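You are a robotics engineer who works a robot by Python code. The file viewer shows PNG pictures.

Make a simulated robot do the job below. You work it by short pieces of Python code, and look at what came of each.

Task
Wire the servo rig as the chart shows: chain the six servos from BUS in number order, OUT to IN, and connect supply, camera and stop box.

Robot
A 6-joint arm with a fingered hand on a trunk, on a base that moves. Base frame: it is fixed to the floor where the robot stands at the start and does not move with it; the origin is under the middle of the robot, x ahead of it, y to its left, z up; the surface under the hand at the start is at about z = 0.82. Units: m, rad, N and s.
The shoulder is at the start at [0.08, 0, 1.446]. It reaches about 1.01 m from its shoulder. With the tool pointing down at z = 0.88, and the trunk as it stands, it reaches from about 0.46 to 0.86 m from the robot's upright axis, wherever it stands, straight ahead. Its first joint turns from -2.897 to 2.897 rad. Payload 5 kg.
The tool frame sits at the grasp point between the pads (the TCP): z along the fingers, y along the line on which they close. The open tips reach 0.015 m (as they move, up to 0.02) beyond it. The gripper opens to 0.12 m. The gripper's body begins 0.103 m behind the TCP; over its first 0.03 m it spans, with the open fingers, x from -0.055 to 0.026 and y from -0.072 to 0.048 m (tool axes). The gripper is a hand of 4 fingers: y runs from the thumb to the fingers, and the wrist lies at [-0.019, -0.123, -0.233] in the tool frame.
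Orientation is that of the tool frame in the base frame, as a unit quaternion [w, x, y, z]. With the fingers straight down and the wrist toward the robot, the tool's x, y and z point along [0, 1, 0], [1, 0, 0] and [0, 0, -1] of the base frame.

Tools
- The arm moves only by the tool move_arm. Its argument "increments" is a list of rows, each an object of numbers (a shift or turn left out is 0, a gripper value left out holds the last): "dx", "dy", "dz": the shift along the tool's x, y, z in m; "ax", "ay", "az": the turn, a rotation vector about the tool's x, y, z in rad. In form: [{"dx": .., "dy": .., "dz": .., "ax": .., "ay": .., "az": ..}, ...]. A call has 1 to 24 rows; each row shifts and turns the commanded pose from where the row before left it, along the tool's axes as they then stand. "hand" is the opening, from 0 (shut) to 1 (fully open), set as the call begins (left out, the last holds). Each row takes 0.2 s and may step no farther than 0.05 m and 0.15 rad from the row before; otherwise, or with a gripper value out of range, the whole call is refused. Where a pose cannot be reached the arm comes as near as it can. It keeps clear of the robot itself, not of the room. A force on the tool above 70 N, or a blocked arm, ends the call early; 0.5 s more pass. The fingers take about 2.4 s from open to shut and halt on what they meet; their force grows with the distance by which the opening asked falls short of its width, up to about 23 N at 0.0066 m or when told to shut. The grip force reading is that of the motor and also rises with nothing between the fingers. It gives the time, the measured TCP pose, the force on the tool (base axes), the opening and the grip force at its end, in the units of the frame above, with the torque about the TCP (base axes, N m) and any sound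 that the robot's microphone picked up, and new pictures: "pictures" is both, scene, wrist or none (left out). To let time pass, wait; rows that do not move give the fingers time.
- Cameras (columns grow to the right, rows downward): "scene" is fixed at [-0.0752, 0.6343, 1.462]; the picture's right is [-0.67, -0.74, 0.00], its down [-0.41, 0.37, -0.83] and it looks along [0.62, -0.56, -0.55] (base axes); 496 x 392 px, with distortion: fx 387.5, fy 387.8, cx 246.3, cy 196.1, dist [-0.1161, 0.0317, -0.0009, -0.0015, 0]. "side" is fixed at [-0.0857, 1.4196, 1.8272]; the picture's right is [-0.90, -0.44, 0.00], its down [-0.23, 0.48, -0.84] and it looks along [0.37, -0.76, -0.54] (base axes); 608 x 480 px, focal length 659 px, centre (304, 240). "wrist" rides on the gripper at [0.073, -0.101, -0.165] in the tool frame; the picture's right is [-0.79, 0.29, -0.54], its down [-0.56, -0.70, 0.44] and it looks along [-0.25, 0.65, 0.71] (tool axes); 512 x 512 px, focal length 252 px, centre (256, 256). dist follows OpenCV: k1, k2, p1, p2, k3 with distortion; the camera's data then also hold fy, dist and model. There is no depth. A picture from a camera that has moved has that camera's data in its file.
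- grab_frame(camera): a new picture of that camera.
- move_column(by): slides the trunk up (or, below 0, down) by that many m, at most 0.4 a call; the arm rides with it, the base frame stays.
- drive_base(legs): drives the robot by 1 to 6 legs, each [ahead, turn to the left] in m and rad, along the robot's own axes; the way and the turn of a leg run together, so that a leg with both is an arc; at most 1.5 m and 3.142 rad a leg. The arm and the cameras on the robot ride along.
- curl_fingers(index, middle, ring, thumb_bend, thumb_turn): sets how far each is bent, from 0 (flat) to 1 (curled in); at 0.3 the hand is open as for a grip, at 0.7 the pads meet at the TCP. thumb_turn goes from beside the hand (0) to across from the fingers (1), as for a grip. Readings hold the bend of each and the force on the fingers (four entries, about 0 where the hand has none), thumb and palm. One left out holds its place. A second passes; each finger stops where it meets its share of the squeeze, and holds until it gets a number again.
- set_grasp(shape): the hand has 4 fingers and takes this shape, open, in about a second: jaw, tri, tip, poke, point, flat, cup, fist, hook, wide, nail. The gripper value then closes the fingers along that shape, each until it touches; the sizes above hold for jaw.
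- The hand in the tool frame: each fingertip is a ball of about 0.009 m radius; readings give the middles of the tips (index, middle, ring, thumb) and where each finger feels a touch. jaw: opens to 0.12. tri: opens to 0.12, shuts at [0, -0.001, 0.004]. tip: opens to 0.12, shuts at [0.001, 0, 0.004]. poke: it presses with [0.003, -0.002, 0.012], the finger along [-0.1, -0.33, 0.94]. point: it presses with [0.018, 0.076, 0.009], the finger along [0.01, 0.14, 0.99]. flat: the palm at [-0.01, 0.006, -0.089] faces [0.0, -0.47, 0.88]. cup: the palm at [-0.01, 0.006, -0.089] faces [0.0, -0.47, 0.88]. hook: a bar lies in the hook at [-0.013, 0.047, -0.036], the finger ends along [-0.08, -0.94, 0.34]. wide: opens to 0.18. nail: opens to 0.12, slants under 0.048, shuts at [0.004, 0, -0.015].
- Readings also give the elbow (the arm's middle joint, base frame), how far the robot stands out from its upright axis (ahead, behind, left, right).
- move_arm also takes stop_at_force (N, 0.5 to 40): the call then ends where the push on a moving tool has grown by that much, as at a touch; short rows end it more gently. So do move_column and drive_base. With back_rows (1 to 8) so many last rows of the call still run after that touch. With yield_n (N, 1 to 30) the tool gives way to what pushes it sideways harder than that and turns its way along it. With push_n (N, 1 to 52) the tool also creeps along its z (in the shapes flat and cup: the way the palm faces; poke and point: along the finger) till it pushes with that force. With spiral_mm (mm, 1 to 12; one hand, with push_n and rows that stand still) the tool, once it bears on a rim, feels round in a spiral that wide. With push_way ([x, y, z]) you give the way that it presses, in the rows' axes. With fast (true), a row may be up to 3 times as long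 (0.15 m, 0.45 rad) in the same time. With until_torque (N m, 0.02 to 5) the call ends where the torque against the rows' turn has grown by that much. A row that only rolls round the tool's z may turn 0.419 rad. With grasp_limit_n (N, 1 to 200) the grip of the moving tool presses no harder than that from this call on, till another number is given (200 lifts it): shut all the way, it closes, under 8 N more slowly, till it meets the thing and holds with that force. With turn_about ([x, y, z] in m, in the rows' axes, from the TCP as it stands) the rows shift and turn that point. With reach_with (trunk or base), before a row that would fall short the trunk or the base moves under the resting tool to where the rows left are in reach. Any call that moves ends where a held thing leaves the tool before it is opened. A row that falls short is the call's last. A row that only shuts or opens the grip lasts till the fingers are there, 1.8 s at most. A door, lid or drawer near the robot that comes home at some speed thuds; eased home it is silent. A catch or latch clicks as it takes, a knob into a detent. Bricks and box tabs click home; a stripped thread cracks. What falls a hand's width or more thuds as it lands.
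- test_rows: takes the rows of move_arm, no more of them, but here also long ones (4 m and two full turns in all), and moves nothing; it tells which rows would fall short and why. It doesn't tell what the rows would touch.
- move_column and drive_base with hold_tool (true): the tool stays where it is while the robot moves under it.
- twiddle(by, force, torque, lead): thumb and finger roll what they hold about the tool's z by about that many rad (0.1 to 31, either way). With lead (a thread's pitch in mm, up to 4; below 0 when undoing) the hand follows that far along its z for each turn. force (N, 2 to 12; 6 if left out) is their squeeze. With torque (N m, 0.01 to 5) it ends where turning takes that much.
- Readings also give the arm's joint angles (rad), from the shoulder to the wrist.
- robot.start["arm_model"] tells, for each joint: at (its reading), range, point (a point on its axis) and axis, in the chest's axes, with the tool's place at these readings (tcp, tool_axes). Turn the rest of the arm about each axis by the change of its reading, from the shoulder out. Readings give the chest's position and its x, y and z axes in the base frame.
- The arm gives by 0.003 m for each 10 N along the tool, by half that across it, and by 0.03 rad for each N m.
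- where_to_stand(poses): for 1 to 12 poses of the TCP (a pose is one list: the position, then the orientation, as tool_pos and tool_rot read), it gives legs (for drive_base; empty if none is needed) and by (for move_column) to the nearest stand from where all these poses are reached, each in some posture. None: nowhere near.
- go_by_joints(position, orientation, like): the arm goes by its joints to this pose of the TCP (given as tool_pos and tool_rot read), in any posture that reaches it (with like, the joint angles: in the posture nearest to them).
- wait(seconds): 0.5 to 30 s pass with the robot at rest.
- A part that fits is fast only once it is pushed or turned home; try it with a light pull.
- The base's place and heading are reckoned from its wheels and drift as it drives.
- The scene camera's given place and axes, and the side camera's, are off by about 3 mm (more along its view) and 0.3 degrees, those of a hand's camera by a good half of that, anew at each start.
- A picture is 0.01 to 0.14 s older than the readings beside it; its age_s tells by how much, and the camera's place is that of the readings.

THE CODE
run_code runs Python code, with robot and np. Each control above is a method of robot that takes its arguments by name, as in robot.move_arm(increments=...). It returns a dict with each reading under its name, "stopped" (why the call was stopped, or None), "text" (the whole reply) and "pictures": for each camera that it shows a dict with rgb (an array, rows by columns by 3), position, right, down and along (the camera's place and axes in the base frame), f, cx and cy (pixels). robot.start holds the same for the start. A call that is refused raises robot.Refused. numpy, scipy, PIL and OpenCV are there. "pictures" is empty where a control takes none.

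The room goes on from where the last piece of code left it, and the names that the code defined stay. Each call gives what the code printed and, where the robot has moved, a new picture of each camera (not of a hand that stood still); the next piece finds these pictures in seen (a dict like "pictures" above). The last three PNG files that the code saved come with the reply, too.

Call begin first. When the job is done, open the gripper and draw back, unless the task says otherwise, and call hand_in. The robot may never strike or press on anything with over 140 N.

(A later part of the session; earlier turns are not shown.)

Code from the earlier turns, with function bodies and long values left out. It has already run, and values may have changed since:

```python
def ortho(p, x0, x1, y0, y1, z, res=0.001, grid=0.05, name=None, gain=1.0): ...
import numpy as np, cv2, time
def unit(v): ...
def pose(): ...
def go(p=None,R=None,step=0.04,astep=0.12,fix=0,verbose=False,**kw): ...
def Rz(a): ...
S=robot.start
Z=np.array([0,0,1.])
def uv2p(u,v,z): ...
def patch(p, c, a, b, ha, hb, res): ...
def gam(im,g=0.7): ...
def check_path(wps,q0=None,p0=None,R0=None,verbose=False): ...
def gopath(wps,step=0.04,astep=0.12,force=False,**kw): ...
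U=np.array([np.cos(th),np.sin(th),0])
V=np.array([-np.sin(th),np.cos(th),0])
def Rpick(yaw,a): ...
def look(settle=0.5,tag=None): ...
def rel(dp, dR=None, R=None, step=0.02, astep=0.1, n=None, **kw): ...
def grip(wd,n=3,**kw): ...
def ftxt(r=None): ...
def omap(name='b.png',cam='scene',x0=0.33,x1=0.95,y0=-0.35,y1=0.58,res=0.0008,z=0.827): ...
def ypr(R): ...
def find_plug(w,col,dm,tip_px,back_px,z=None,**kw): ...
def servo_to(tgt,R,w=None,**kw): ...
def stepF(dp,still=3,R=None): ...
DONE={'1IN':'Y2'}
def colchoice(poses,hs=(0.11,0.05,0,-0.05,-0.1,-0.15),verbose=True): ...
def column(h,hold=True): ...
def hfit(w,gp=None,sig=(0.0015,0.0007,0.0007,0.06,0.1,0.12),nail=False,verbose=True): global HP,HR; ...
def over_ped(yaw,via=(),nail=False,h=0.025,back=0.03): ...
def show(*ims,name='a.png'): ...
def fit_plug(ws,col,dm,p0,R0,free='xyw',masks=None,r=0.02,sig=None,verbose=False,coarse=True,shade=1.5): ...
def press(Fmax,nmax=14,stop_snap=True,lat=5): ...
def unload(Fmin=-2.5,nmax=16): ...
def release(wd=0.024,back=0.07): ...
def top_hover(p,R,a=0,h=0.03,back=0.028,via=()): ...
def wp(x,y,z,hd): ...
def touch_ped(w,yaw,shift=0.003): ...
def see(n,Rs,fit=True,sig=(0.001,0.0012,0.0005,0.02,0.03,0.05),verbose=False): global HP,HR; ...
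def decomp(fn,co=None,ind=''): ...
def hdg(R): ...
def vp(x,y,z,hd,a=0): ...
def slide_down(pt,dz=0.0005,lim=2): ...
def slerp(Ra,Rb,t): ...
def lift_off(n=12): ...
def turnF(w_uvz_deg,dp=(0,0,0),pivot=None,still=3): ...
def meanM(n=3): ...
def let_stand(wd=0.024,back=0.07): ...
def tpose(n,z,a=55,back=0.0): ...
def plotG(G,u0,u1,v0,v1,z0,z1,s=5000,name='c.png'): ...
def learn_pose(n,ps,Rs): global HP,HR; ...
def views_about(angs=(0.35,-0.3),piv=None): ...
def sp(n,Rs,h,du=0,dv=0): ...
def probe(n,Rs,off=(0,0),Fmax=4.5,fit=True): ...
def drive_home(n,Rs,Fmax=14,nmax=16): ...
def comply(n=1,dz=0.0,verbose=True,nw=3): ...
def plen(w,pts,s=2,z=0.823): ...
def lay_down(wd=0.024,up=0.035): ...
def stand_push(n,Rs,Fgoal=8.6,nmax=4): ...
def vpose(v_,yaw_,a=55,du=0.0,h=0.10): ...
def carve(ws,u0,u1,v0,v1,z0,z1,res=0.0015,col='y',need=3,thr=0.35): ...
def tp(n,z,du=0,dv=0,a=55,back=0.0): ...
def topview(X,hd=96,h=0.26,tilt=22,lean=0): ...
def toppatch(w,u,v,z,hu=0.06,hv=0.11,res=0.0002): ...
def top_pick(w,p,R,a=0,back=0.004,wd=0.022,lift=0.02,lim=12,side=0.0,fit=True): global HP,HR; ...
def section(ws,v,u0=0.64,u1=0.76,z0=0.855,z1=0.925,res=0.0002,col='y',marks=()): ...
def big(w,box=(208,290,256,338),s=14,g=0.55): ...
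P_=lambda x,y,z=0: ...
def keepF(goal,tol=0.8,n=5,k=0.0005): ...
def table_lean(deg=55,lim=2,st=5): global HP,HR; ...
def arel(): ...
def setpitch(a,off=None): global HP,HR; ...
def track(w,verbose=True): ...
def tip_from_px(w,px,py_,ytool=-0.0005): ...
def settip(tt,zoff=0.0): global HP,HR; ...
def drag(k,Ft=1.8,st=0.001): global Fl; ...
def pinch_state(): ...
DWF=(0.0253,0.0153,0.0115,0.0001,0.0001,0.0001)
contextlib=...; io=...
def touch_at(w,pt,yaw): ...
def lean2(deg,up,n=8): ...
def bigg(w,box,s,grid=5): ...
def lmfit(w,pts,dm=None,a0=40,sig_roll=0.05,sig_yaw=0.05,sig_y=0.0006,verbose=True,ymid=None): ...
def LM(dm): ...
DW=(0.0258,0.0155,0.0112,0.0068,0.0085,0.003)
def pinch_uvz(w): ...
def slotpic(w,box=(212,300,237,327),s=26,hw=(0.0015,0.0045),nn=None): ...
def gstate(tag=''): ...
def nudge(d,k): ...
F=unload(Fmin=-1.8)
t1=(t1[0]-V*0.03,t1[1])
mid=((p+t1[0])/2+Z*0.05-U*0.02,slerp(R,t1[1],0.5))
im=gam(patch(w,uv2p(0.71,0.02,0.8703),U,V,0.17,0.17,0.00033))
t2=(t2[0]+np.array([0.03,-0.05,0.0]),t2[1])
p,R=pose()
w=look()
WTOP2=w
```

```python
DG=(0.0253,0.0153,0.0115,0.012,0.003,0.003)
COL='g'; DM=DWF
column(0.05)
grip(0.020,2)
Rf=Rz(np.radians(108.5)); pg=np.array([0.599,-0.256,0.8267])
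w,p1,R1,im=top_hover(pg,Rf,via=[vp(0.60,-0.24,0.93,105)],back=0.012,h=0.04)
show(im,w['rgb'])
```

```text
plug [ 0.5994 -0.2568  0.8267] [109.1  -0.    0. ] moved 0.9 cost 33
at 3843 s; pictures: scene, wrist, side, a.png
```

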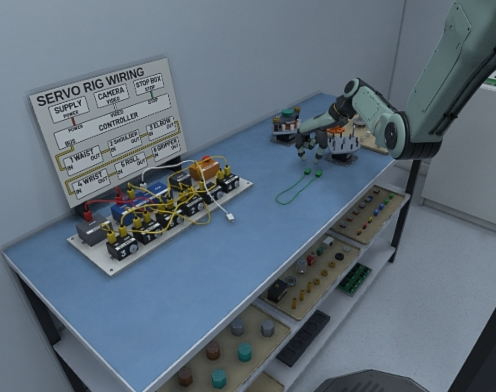

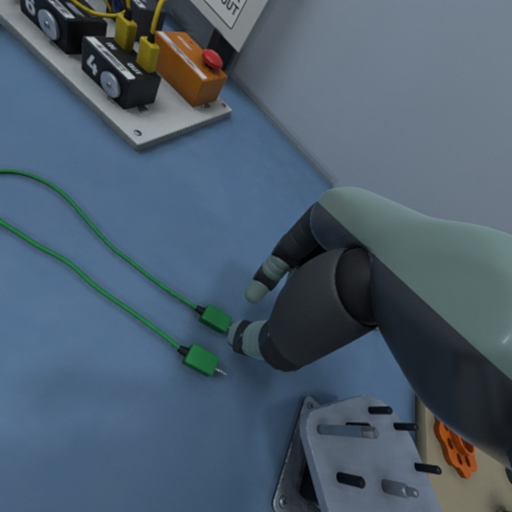

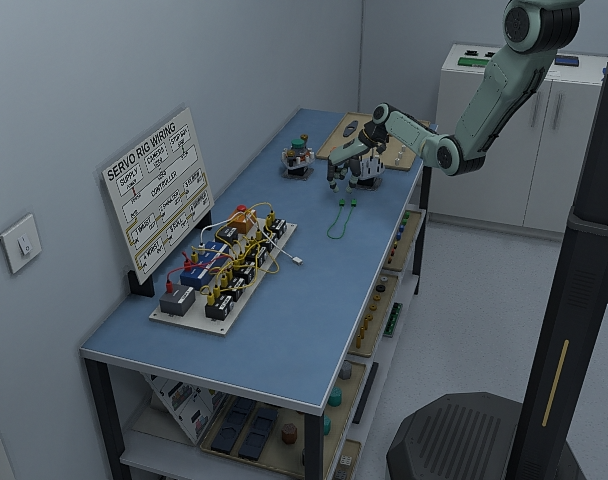

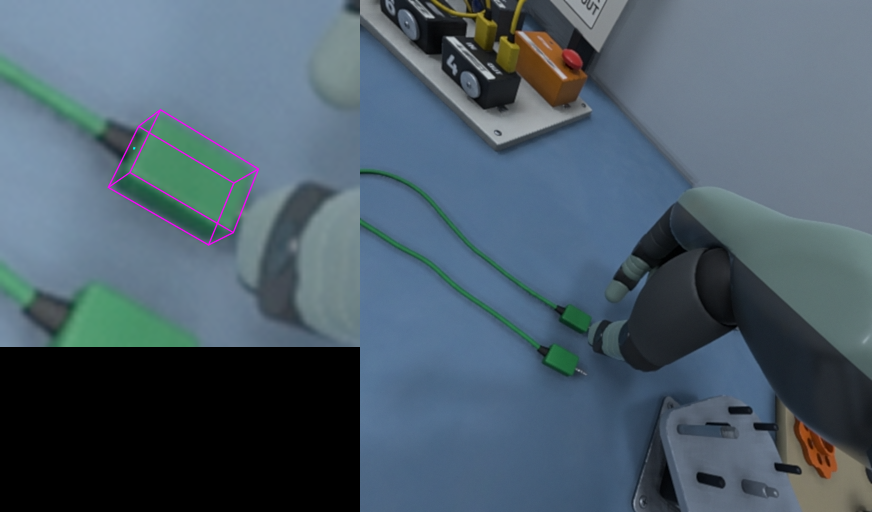

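```python
def rayof(w,px):
    d=np.array(w['right'])*(px[0]-w['cx'])/w['f']+np.array(w['down'])*(px[1]-w['cy'])/w['f']+np.array(w['along'])
    return np.array(w['position']),unit(d)
def tri(obs):
    A=np.zeros((3,3)); b=np.zeros(3)
    for w_,px in obs:
        o,d=rayof(w_,px); P=np.eye(3)-np.outer(d,d); A+=P; b+=P@o
    return np.linalg.solve(A,b)
pin=tri([(w,(373,433)),(WTOP2,(307,441))]); print(pin)
Rt=Rpick(np.radians(109),0); q=Rt.T@(pin-np.array([0.5994,-0.2568,0.835])); print('pin in tool frame at pick',q)
if q[0]<-0.075 or q[2]>-0.02:
    w,im=top_pick(w,p1,R1,back=0.0,wd=0.020,fit=False,lift=0.018,side=0.0)
    gstate()
    show(im,w['rgb'])
```

```text
[ 0.5717 -0.3532  0.9246]
pin in tool frame at pick [-0.0821 -0.0575 -0.0896]
plug centre from pinch [ 0.8 -0.2 -5.3] pinch height 11.0 ff [2.2, 0.1, 0.1, 0.0, 0.5, 0.1]
t 3855.7 pos [0.5987, -0.2582, 0.8523] F [0.26, -0.29, -0.15] M [-0.01, 0.0, 0.0] w 0.0091 gf 12.4 ff [11.4, 0.0, 0.0, 0.1, 11.4, 0.0] tips [0.0028, 0.0147, 0.0051] [-0.0001, -0.0145, 0.0037] touch [[0.002, 0.0088, 0.0051], None, None, [0.0006, -0.0067, 0.0039]] stop None []
 w 0.0091 gf 12.4 ff 11.4/11.4 tips 29.4 idx [-0.8 -5.9  0. ] thb [0.7 7.8 0.2] sep 15.6
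at 3856 s; pictures: scene, wrist, side, a.png
```

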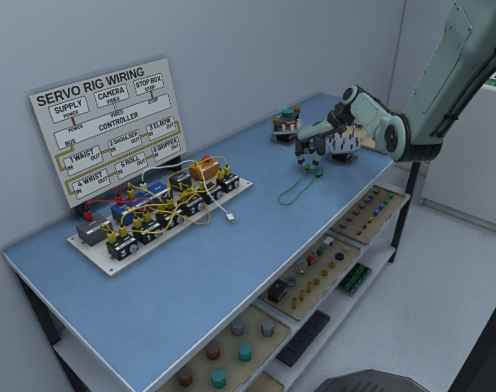

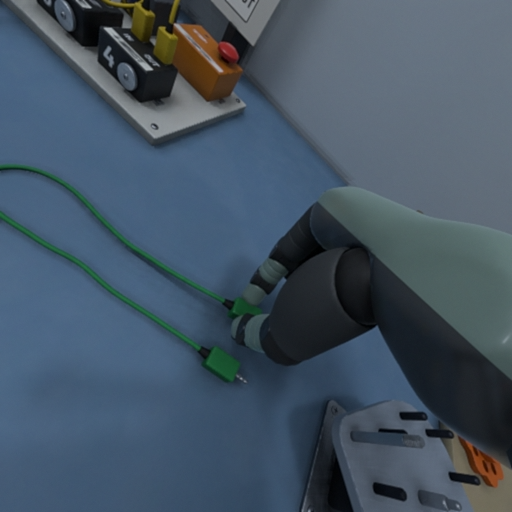

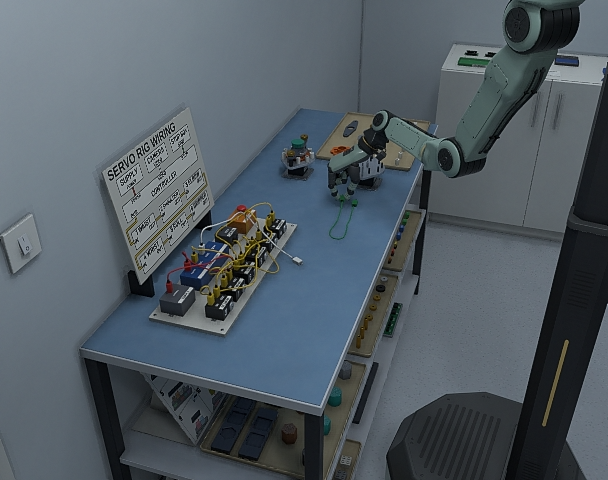

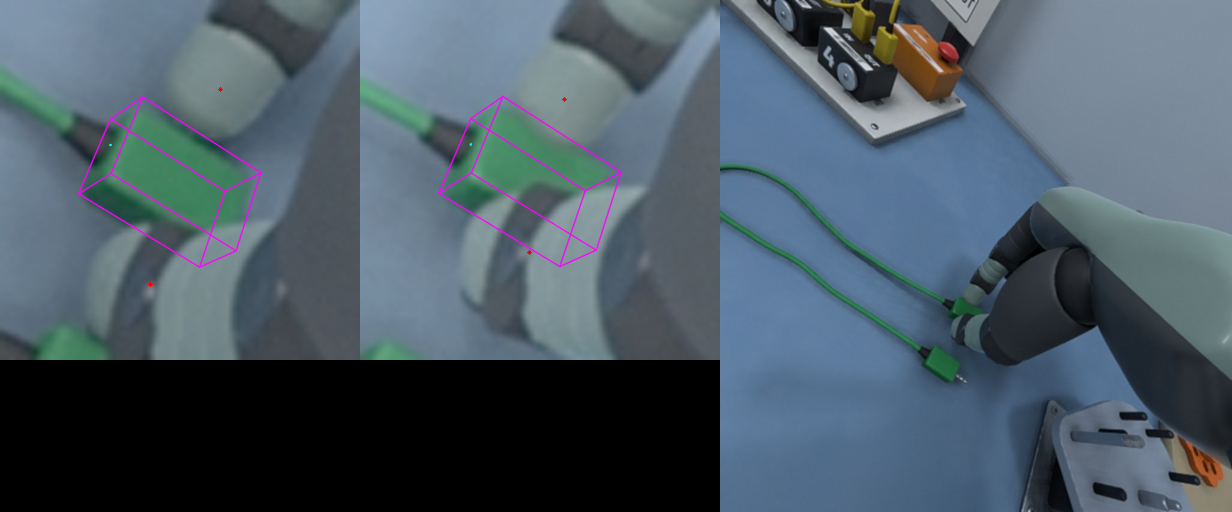

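```python
wps=[wp(0.64,-0.20,0.847,122),wp(0.635,-0.12,0.85,165),wp(0.605,-0.03,0.85,200),wp(0.55,0.04,0.847,230)]
print(check_path(wps))
gopath(wps,step=0.015,astep=0.1,stop_at_force=2.5); gstate()
s=omap(name='a.png',x0=0.38,x1=0.8,y0=-0.35,y1=0.4,res=0.0008)
wps=[wp(0.525,0.12,0.845,245),wp(0.53,0.20,0.842,252)]
print(check_path(wps))
gopath(wps,step=0.015,astep=0.1,stop_at_force=2.5); gstate()
s=omap(name='b.png',x0=0.38,x1=0.8,y0=-0.35,y1=0.4,res=0.0008)
```

```text
(9.08284622843294e-08, np.float64(0.10285009955898183), np.float64(1.0314318274806848), array([ 0.0376,  0.5486,  0.    ,  0.9088,  0.4066, -1.9659, -2.4192]))
 w 0.0103 gf 11.8 ff 12.2/12.2 tips 28.1 idx [-0.4 -5.7  0. ] thb [-0.2  6.6 -0.4] sep 15.8
(3.461549320399183e-07, np.float64(0.13698049829615222), np.float64(1.0282634282458383), array([-0.3092,  0.6515,  0.    ,  0.7089,  0.3742, -1.8901, -2.4948]))
 w 0.0103 gf 12.0 ff 11.3/11.3 tips 28.1 idx [ 0.8 -5.5  0. ] thb [-0.9  6.  -0.3] sep 16.8
at 3877 s; pictures: scene, wrist, side, a.png, b.png
```

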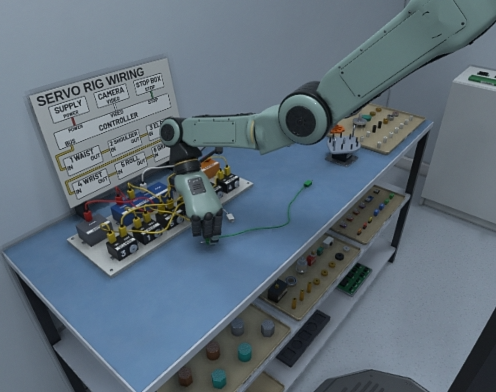

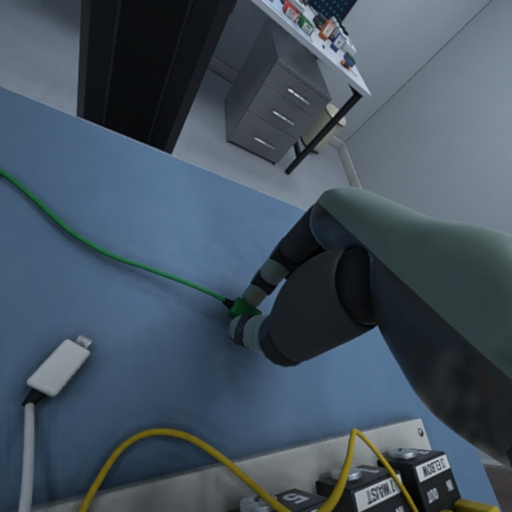

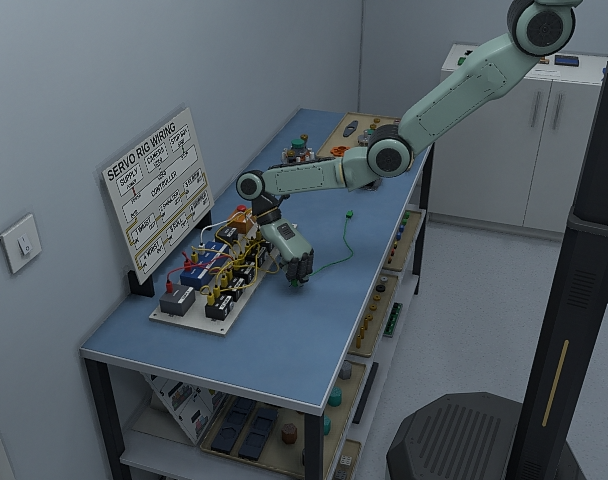

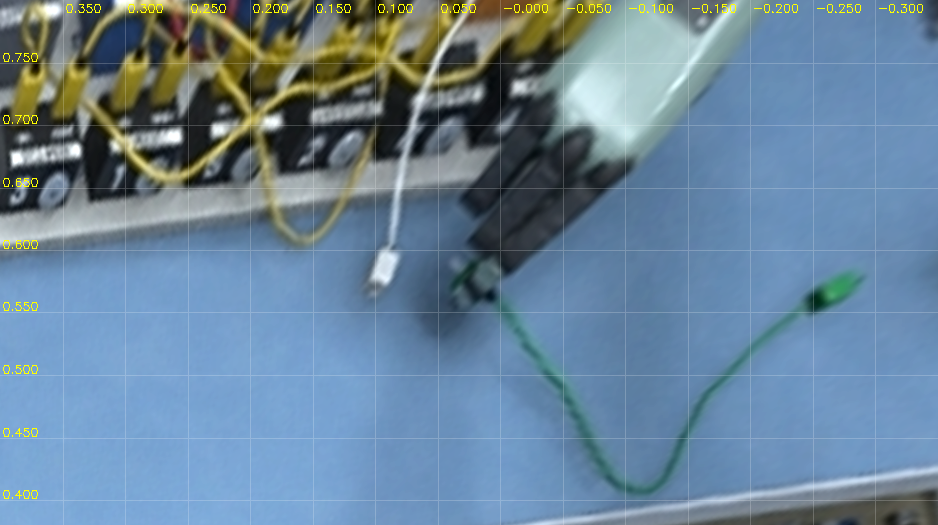

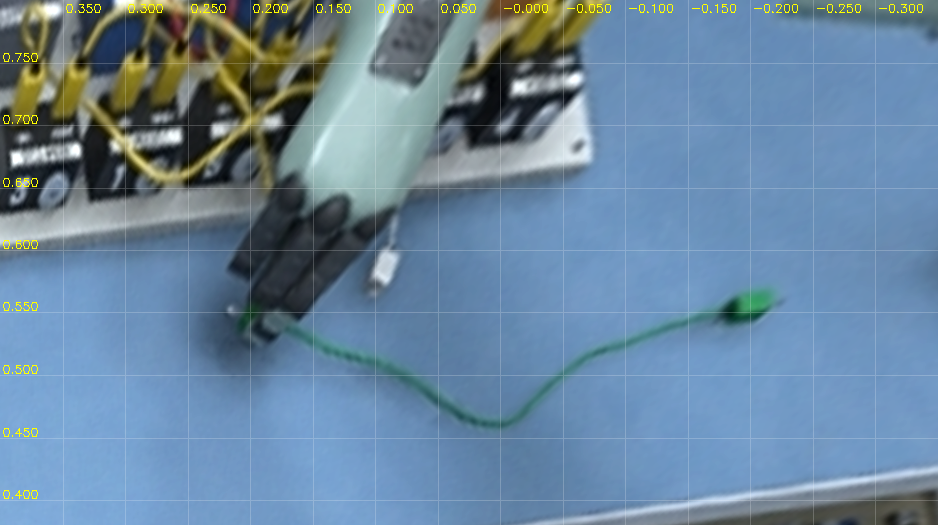

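```python
e=wp(0.558,0.215,0.838,258); ck=check_path([e]); print(ck)
if ck[0]>0.001:
    column(0.02); print(check_path([e]))
gopath([e],step=0.01,astep=0.1,stop_at_force=2.5)
c,Rp=lay_down(wd=0.022,up=0.0001); print(c,ypr(Rp))
p,R=pose()
print(check_path([(p+Z*0.06,R)]))
r=rel([0,0,0.06],step=0.008); print(r['stopped']); ftxt()
if S['tool_pos'][2]<0.88: rel([0,0,0.895-S['tool_pos'][2]],step=0.008); ftxt()
w=look()
s=omap(name='b.png',x0=0.38,x1=0.8,y0=-0.35,y1=0.4,res=0.0008)
```

```text
(0.006686936862849057, np.float64(0.4918467564106136), np.float64(1.0281675937062162), array([-0.3371,  0.9013,  0.    ,  0.2082,  0.3149, -1.6633, -2.6535]))
(5.549856423504531e-10, np.float64(0.38786321307404276), np.float64(1.0242634296260165), array([-0.3362,  0.8255,  0.    ,  0.4411,  0.324 , -1.8275, -2.602 ]))
[0.5568 0.2146 0.8258] [-102.1819    0.0467    0.1823]
(0.00801973898982073, np.float64(0.38357369140525766), np.float64(1.0422829200323571), array([-0.3368,  0.7674,  0.    ,  0.6862,  0.3488, -2.0071, -2.53  ]))
None
t 3889.2 pos [0.5604, 0.2159, 0.8868] F [0.3, 0.5, 0.1] M [-0.01, 0.01, -0.02] w 0.0209 gf 0.0 ff [0.0, 0.1, 0.1, 0.0, 0.0, 0.0] tips [0.0013, 0.02, 0.005] [-0.0019, -0.0214, 0.0035] touch None stop None []
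at 3890 s; pictures: scene, wrist, side, b.png
```

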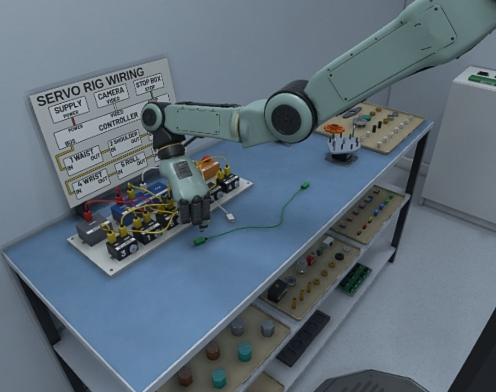

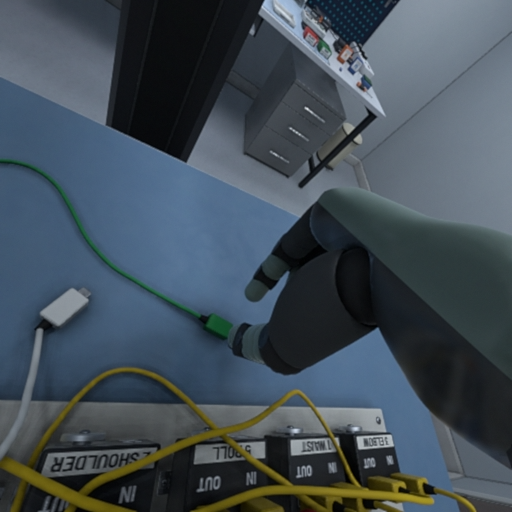

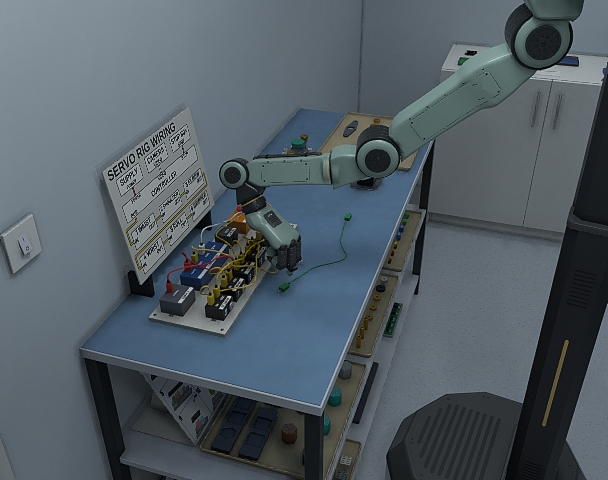

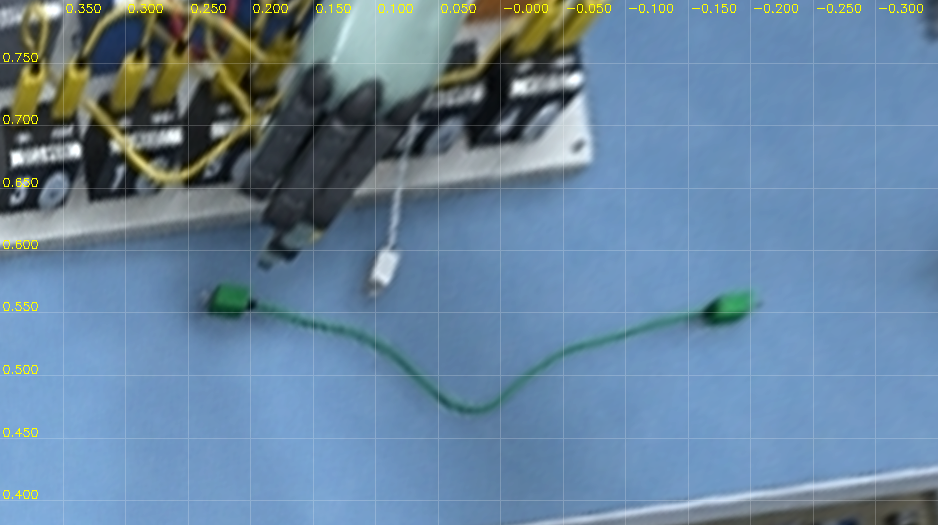

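```python
Wv=w
column(0.05)
wps=[vp(0.545,0.18,0.90,215),vp(0.56,0.10,0.885,165)]
print(check_path(wps))
gopath(wps,step=0.02,astep=0.12,stop_at_force=3)
w=look()
show(w['rgb'],big(w,(150,270,270,390),5),big(Wv,(25,270,105,350),5))
```

```text
(3.5966101298804265e-09, np.float64(0.15920067856131148), np.float64(1.06611421736624), array([ 0.0503,  0.2219,  0.    ,  1.5069,  0.6291, -1.5719, -1.3073]))
at 3898 s; pictures: scene, wrist, side, a.png
```

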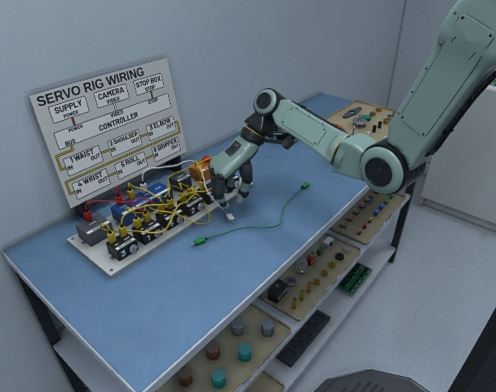

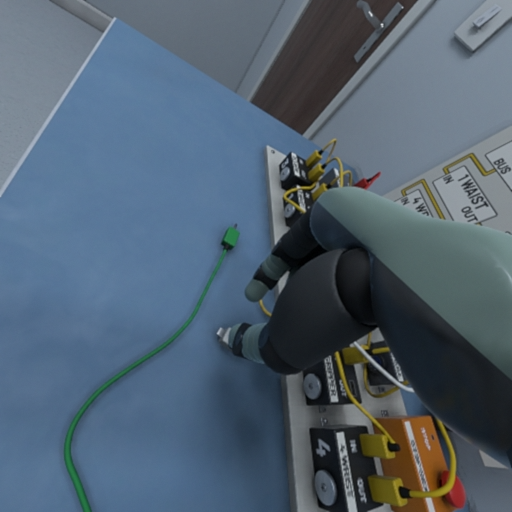

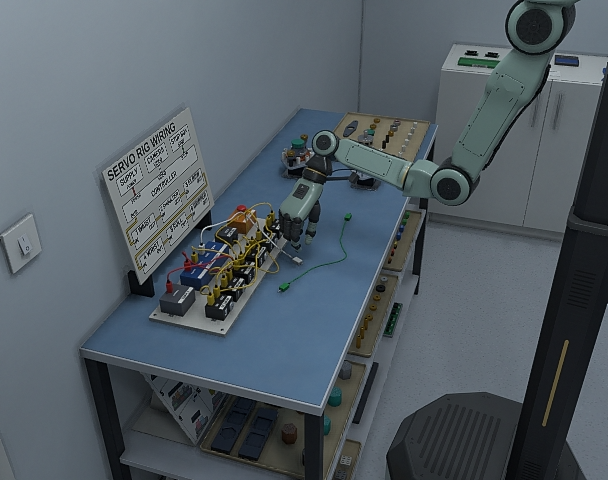

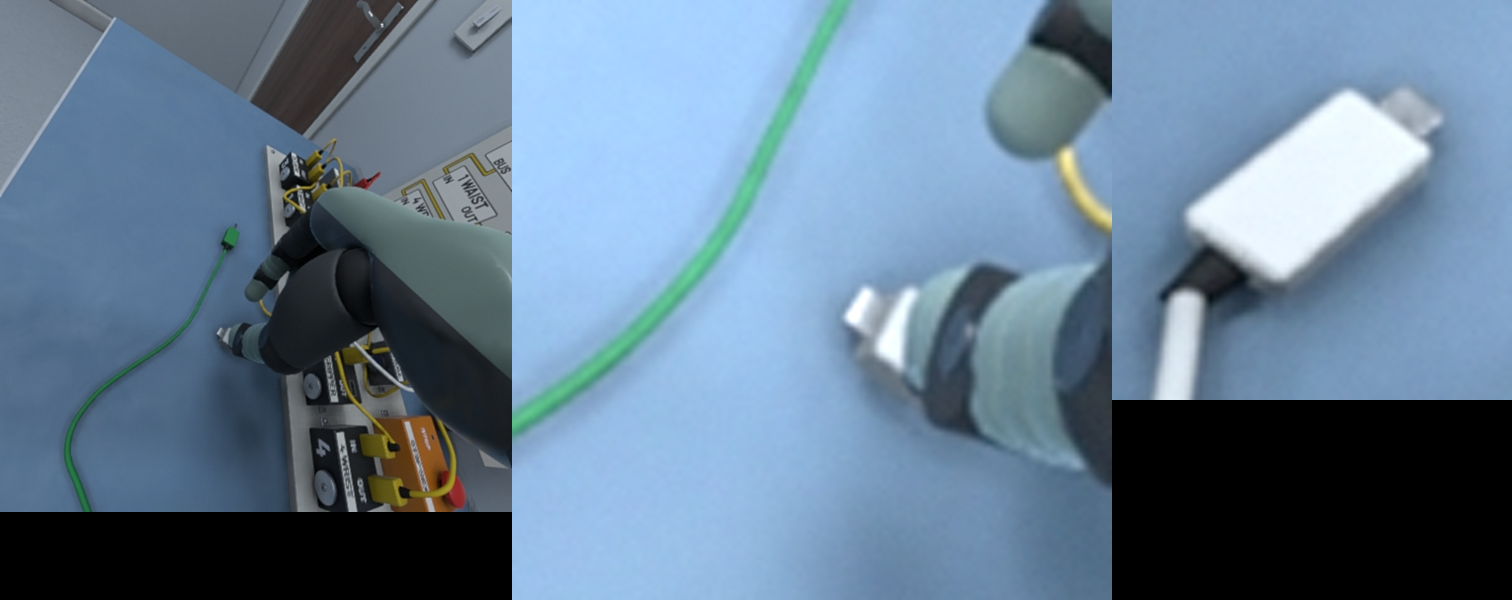

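```python
import inspect
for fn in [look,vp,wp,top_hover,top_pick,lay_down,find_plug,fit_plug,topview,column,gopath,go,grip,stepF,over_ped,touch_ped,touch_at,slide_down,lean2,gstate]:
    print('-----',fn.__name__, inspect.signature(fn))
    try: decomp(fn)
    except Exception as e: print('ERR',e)
```

```text
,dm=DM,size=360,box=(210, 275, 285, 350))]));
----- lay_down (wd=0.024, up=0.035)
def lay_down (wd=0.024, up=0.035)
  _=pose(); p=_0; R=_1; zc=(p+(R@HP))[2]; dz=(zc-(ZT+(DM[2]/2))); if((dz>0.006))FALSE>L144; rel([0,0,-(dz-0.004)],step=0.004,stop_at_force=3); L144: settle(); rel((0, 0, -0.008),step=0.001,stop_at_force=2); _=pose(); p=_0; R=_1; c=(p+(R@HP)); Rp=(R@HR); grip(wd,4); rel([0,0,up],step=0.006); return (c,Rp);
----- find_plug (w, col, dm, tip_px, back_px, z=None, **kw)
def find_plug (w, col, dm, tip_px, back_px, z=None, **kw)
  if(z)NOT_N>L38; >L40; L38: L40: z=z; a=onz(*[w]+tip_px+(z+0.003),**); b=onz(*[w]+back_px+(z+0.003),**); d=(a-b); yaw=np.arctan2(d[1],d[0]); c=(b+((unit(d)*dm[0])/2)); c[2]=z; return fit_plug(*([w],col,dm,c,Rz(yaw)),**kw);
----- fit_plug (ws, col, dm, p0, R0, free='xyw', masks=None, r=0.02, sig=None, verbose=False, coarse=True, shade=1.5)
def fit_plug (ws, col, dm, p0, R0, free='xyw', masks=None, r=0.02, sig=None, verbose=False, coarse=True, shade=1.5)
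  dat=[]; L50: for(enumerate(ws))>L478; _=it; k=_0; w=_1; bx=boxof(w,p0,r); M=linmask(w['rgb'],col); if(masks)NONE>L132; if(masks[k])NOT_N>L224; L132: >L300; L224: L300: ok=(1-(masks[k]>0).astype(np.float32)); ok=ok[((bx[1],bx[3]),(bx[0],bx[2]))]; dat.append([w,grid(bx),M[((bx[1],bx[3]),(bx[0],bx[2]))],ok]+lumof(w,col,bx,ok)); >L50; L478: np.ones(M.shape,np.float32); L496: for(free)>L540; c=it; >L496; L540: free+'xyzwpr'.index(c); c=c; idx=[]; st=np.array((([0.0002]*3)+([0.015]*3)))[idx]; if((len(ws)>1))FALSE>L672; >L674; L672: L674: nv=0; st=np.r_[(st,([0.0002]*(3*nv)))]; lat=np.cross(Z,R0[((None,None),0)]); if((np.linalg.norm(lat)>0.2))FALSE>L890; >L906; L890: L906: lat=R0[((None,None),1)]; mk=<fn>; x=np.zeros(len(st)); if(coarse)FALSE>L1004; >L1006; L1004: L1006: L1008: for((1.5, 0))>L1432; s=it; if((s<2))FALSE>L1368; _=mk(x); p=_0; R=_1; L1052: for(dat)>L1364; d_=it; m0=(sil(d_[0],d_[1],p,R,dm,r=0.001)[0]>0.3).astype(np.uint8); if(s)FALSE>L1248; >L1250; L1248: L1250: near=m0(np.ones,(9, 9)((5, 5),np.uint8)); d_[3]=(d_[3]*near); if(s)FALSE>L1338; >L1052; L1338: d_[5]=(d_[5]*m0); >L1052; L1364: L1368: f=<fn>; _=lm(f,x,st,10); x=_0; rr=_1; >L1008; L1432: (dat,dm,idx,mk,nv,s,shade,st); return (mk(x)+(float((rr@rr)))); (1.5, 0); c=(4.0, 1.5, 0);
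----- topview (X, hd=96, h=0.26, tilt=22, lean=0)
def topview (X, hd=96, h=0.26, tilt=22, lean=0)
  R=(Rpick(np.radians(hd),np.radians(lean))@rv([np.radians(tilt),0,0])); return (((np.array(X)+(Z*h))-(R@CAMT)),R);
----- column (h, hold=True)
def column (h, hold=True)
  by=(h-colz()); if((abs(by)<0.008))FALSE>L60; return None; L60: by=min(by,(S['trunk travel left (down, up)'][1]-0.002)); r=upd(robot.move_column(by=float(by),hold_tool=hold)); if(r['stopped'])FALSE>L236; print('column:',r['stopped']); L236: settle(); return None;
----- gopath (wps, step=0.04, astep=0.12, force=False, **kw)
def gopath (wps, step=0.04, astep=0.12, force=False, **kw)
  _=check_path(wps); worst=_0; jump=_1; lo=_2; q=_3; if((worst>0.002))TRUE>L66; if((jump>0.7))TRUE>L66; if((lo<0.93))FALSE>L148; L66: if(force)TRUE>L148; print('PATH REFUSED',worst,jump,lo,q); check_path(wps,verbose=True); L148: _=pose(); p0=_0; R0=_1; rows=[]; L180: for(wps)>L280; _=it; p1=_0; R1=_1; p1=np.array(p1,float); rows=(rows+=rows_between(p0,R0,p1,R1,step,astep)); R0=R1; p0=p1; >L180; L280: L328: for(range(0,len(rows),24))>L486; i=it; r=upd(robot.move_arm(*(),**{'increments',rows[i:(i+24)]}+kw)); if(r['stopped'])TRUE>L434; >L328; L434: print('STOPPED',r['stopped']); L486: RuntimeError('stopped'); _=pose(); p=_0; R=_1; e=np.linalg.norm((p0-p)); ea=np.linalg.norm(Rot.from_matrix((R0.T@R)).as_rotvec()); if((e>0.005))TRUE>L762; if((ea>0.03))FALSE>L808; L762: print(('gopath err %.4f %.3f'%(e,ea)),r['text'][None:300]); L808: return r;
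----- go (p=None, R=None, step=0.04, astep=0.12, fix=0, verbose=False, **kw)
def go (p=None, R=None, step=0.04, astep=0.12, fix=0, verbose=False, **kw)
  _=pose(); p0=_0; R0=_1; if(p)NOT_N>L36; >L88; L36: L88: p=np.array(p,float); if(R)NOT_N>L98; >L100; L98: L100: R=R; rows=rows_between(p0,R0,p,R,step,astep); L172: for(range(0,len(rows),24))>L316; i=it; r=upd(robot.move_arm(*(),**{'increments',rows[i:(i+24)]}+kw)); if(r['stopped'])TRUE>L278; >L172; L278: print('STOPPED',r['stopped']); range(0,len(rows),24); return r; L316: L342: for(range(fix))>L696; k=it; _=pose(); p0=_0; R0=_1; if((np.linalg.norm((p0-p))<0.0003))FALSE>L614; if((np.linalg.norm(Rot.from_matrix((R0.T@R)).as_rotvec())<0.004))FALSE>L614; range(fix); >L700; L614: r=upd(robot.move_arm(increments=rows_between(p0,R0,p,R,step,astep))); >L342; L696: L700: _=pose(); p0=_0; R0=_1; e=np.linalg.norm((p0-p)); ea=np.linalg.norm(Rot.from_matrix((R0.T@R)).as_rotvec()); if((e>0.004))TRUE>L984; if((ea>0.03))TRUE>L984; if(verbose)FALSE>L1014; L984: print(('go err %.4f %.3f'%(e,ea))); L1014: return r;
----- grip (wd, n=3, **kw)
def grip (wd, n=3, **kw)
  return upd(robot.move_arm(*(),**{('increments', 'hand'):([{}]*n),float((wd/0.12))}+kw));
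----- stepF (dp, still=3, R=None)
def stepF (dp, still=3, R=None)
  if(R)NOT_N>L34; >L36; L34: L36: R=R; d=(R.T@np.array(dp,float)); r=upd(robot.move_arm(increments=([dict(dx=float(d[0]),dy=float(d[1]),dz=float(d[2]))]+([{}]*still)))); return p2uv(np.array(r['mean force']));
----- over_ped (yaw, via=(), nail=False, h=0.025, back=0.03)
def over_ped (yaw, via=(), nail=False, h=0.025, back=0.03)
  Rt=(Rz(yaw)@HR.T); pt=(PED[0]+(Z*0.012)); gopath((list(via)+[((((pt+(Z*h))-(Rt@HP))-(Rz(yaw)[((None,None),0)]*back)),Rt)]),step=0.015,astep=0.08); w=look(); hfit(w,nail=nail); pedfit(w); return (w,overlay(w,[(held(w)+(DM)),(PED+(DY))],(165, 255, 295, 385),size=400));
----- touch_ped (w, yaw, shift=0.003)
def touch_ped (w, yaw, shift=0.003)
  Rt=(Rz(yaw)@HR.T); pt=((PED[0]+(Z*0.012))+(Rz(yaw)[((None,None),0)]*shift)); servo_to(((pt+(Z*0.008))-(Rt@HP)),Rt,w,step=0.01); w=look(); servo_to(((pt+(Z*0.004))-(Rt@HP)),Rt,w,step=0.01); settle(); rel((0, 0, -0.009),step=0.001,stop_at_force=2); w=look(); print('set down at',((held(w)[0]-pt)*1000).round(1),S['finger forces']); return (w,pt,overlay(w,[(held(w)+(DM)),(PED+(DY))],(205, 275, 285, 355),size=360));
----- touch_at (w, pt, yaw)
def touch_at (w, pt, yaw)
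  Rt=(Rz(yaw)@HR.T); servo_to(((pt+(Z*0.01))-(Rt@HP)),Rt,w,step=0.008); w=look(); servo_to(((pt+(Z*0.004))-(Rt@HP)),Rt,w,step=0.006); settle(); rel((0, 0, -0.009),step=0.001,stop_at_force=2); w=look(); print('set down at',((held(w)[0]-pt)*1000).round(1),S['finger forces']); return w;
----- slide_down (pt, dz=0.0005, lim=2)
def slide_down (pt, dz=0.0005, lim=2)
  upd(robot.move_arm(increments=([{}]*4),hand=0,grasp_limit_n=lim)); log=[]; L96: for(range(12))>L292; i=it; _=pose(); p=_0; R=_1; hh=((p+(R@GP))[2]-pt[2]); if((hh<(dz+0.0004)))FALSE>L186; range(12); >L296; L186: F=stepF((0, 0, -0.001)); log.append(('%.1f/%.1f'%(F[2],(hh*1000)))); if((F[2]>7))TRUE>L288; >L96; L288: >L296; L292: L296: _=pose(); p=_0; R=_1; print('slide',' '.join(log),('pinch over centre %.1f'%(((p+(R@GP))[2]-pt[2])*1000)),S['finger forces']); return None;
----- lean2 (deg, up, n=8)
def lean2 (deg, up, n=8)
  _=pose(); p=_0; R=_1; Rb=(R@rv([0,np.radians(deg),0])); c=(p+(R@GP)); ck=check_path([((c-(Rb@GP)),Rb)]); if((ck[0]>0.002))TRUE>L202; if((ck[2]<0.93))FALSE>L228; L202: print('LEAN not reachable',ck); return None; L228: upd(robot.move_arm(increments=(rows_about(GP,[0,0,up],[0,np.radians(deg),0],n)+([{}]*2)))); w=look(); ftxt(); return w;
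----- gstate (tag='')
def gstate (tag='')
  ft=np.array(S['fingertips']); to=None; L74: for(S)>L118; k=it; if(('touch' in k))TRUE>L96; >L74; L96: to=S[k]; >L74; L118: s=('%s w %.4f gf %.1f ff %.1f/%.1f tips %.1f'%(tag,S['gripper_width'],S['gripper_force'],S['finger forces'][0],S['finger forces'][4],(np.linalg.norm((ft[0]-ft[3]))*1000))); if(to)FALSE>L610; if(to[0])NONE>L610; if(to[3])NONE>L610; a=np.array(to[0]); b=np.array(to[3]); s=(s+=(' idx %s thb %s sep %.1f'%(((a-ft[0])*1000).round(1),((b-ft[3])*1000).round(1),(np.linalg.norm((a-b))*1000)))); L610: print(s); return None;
at 3898 s; pictures: none, as the robot has not moved
```

```python
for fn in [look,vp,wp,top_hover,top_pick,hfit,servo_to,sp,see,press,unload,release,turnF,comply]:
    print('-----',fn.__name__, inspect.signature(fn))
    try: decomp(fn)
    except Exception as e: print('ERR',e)
w=look(); show(gam(w['rgb']))
```

```text
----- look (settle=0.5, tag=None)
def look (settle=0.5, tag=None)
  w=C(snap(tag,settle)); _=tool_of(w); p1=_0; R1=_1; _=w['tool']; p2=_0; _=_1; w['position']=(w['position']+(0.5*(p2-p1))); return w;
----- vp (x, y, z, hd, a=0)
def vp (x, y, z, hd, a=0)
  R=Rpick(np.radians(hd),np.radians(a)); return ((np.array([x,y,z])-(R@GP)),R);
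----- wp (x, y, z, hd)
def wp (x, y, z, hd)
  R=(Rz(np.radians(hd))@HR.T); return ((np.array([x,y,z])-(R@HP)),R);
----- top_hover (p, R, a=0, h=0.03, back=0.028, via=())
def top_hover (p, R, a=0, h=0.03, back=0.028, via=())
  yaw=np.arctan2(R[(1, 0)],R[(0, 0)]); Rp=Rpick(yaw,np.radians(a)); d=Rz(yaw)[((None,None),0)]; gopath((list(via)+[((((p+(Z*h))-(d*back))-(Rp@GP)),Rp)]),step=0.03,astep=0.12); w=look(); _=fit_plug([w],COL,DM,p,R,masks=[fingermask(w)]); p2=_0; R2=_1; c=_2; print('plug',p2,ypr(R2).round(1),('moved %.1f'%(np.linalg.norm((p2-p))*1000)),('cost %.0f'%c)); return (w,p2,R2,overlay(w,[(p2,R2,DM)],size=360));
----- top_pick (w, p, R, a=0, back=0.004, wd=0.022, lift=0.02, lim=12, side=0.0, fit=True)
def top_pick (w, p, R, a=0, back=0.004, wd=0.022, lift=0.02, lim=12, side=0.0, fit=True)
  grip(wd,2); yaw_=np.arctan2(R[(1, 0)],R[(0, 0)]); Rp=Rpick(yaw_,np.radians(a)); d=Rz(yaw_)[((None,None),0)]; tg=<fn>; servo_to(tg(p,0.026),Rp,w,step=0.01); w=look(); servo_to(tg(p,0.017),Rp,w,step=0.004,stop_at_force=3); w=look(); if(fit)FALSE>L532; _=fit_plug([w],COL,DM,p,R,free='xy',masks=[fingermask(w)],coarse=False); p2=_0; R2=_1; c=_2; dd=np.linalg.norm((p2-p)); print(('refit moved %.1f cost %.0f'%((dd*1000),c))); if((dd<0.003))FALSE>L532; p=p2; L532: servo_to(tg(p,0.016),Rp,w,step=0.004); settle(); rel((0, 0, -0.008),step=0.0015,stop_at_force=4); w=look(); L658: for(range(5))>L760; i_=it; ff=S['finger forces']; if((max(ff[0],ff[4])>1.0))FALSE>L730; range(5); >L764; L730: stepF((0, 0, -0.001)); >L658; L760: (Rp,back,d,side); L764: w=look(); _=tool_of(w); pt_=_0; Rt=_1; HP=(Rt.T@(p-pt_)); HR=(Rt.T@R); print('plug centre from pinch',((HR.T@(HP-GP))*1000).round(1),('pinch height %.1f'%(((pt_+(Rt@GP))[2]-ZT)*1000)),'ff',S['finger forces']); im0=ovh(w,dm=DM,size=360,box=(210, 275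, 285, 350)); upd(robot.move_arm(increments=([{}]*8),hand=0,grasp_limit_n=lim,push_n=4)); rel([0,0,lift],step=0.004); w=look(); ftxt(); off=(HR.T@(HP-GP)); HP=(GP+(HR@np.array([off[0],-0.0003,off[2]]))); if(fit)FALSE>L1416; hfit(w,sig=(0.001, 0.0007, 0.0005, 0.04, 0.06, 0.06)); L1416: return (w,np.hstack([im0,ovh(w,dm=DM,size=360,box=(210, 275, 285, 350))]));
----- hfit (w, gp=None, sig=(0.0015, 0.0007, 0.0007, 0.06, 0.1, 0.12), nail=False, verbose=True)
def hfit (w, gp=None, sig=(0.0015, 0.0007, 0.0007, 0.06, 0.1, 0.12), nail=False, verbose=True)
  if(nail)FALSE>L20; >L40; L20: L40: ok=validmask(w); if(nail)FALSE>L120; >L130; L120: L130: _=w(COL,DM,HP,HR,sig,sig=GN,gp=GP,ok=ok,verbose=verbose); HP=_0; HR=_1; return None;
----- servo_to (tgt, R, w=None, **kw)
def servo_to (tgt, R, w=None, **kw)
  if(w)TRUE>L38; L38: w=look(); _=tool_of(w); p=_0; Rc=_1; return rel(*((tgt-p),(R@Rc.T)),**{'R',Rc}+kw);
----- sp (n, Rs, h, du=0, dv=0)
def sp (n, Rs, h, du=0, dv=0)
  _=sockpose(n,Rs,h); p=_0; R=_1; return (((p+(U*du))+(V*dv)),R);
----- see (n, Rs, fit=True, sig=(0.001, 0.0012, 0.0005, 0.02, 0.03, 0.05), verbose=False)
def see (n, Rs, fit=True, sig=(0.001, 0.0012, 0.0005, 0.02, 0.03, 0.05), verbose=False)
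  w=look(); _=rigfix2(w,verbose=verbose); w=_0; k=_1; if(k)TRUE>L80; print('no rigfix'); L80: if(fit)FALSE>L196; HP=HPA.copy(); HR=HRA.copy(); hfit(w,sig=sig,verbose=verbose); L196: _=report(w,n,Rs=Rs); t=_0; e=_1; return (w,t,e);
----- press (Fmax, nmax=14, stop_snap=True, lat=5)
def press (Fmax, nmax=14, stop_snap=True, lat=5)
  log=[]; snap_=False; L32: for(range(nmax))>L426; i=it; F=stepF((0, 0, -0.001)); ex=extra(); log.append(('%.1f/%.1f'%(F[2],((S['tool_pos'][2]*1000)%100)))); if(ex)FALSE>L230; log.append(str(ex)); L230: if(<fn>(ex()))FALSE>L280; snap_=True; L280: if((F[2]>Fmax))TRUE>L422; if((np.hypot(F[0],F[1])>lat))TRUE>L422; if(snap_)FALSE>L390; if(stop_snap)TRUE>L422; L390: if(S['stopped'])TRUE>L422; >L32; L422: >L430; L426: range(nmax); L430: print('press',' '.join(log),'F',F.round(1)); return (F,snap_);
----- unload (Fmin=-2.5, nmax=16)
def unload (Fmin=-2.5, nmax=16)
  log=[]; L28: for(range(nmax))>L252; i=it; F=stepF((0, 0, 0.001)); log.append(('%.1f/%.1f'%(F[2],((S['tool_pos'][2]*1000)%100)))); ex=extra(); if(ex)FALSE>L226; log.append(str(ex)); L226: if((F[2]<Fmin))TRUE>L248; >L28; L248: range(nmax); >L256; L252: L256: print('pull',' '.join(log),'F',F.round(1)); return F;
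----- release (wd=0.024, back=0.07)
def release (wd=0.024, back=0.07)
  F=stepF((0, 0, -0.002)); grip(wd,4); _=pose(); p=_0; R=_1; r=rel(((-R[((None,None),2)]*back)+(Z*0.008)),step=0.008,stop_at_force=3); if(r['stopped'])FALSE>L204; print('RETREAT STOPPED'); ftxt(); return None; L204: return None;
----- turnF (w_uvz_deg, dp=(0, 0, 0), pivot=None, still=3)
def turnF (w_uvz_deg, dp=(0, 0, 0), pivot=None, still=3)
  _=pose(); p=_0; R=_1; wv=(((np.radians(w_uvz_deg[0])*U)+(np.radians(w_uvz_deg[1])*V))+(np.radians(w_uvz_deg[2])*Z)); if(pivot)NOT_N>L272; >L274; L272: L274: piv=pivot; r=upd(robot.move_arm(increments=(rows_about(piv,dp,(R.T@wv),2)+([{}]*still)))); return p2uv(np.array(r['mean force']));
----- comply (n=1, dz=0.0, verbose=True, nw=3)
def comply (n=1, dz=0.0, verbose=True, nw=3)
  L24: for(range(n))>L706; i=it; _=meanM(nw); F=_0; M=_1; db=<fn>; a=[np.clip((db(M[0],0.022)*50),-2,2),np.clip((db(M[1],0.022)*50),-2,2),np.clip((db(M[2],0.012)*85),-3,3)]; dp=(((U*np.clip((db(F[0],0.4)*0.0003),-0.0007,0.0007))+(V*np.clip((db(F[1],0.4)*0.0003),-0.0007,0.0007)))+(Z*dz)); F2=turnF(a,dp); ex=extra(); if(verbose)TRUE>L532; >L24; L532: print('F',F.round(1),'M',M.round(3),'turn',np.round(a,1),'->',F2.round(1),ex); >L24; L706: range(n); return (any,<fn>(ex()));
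at 3898 s; pictures: scene, wrist, side, a.png
```

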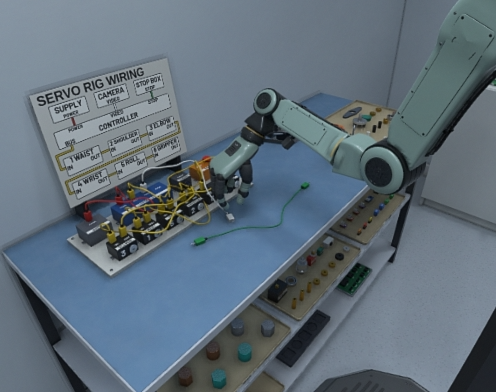

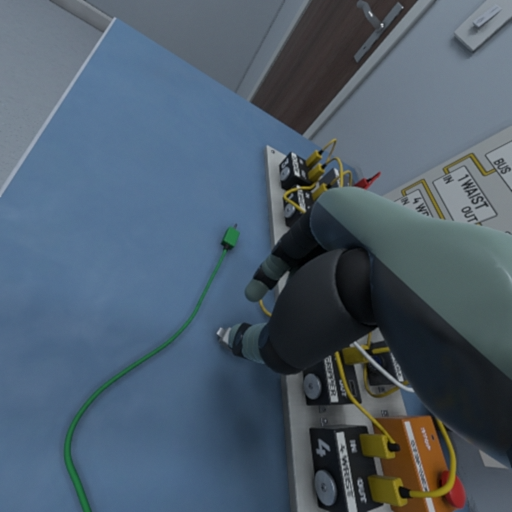

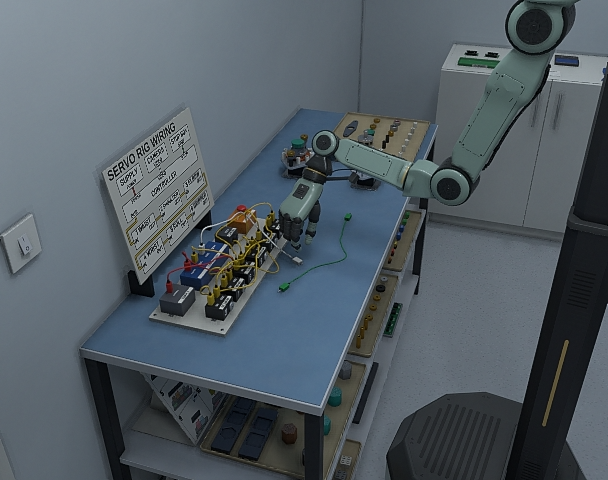

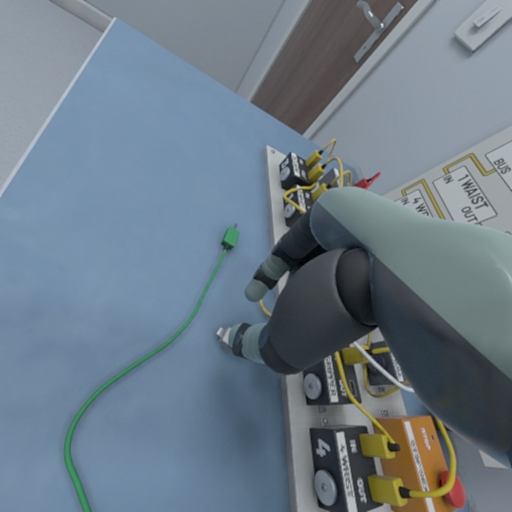

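```python
COL='w'; DM=DW; GLIM=11
p,R=pose()
rel([0,0,0.08],step=0.02)
column(-0.05)
tv=topview(uv2p(0.70,0.05,0.87),hd=96,h=0.30)
print(check_path([tv]))
gopath([tv])
wT=look()
im=gam(patch(wT,uv2p(0.70,0.05,0.87),U,V,0.16,0.2,0.0004))
show(gam(wT['rgb']),name='a.png'); show(im,name='b.png')
```

```text
(4.944823863944518e-08, np.float64(0.1154228424309765), np.float64(1.035454073809871), array([-0.0799,  0.7391,  0.    ,  1.2913,  0.0066, -1.7689, -0.0227]))
at 3905 s; pictures: scene, wrist, side, a.png, b.png
```

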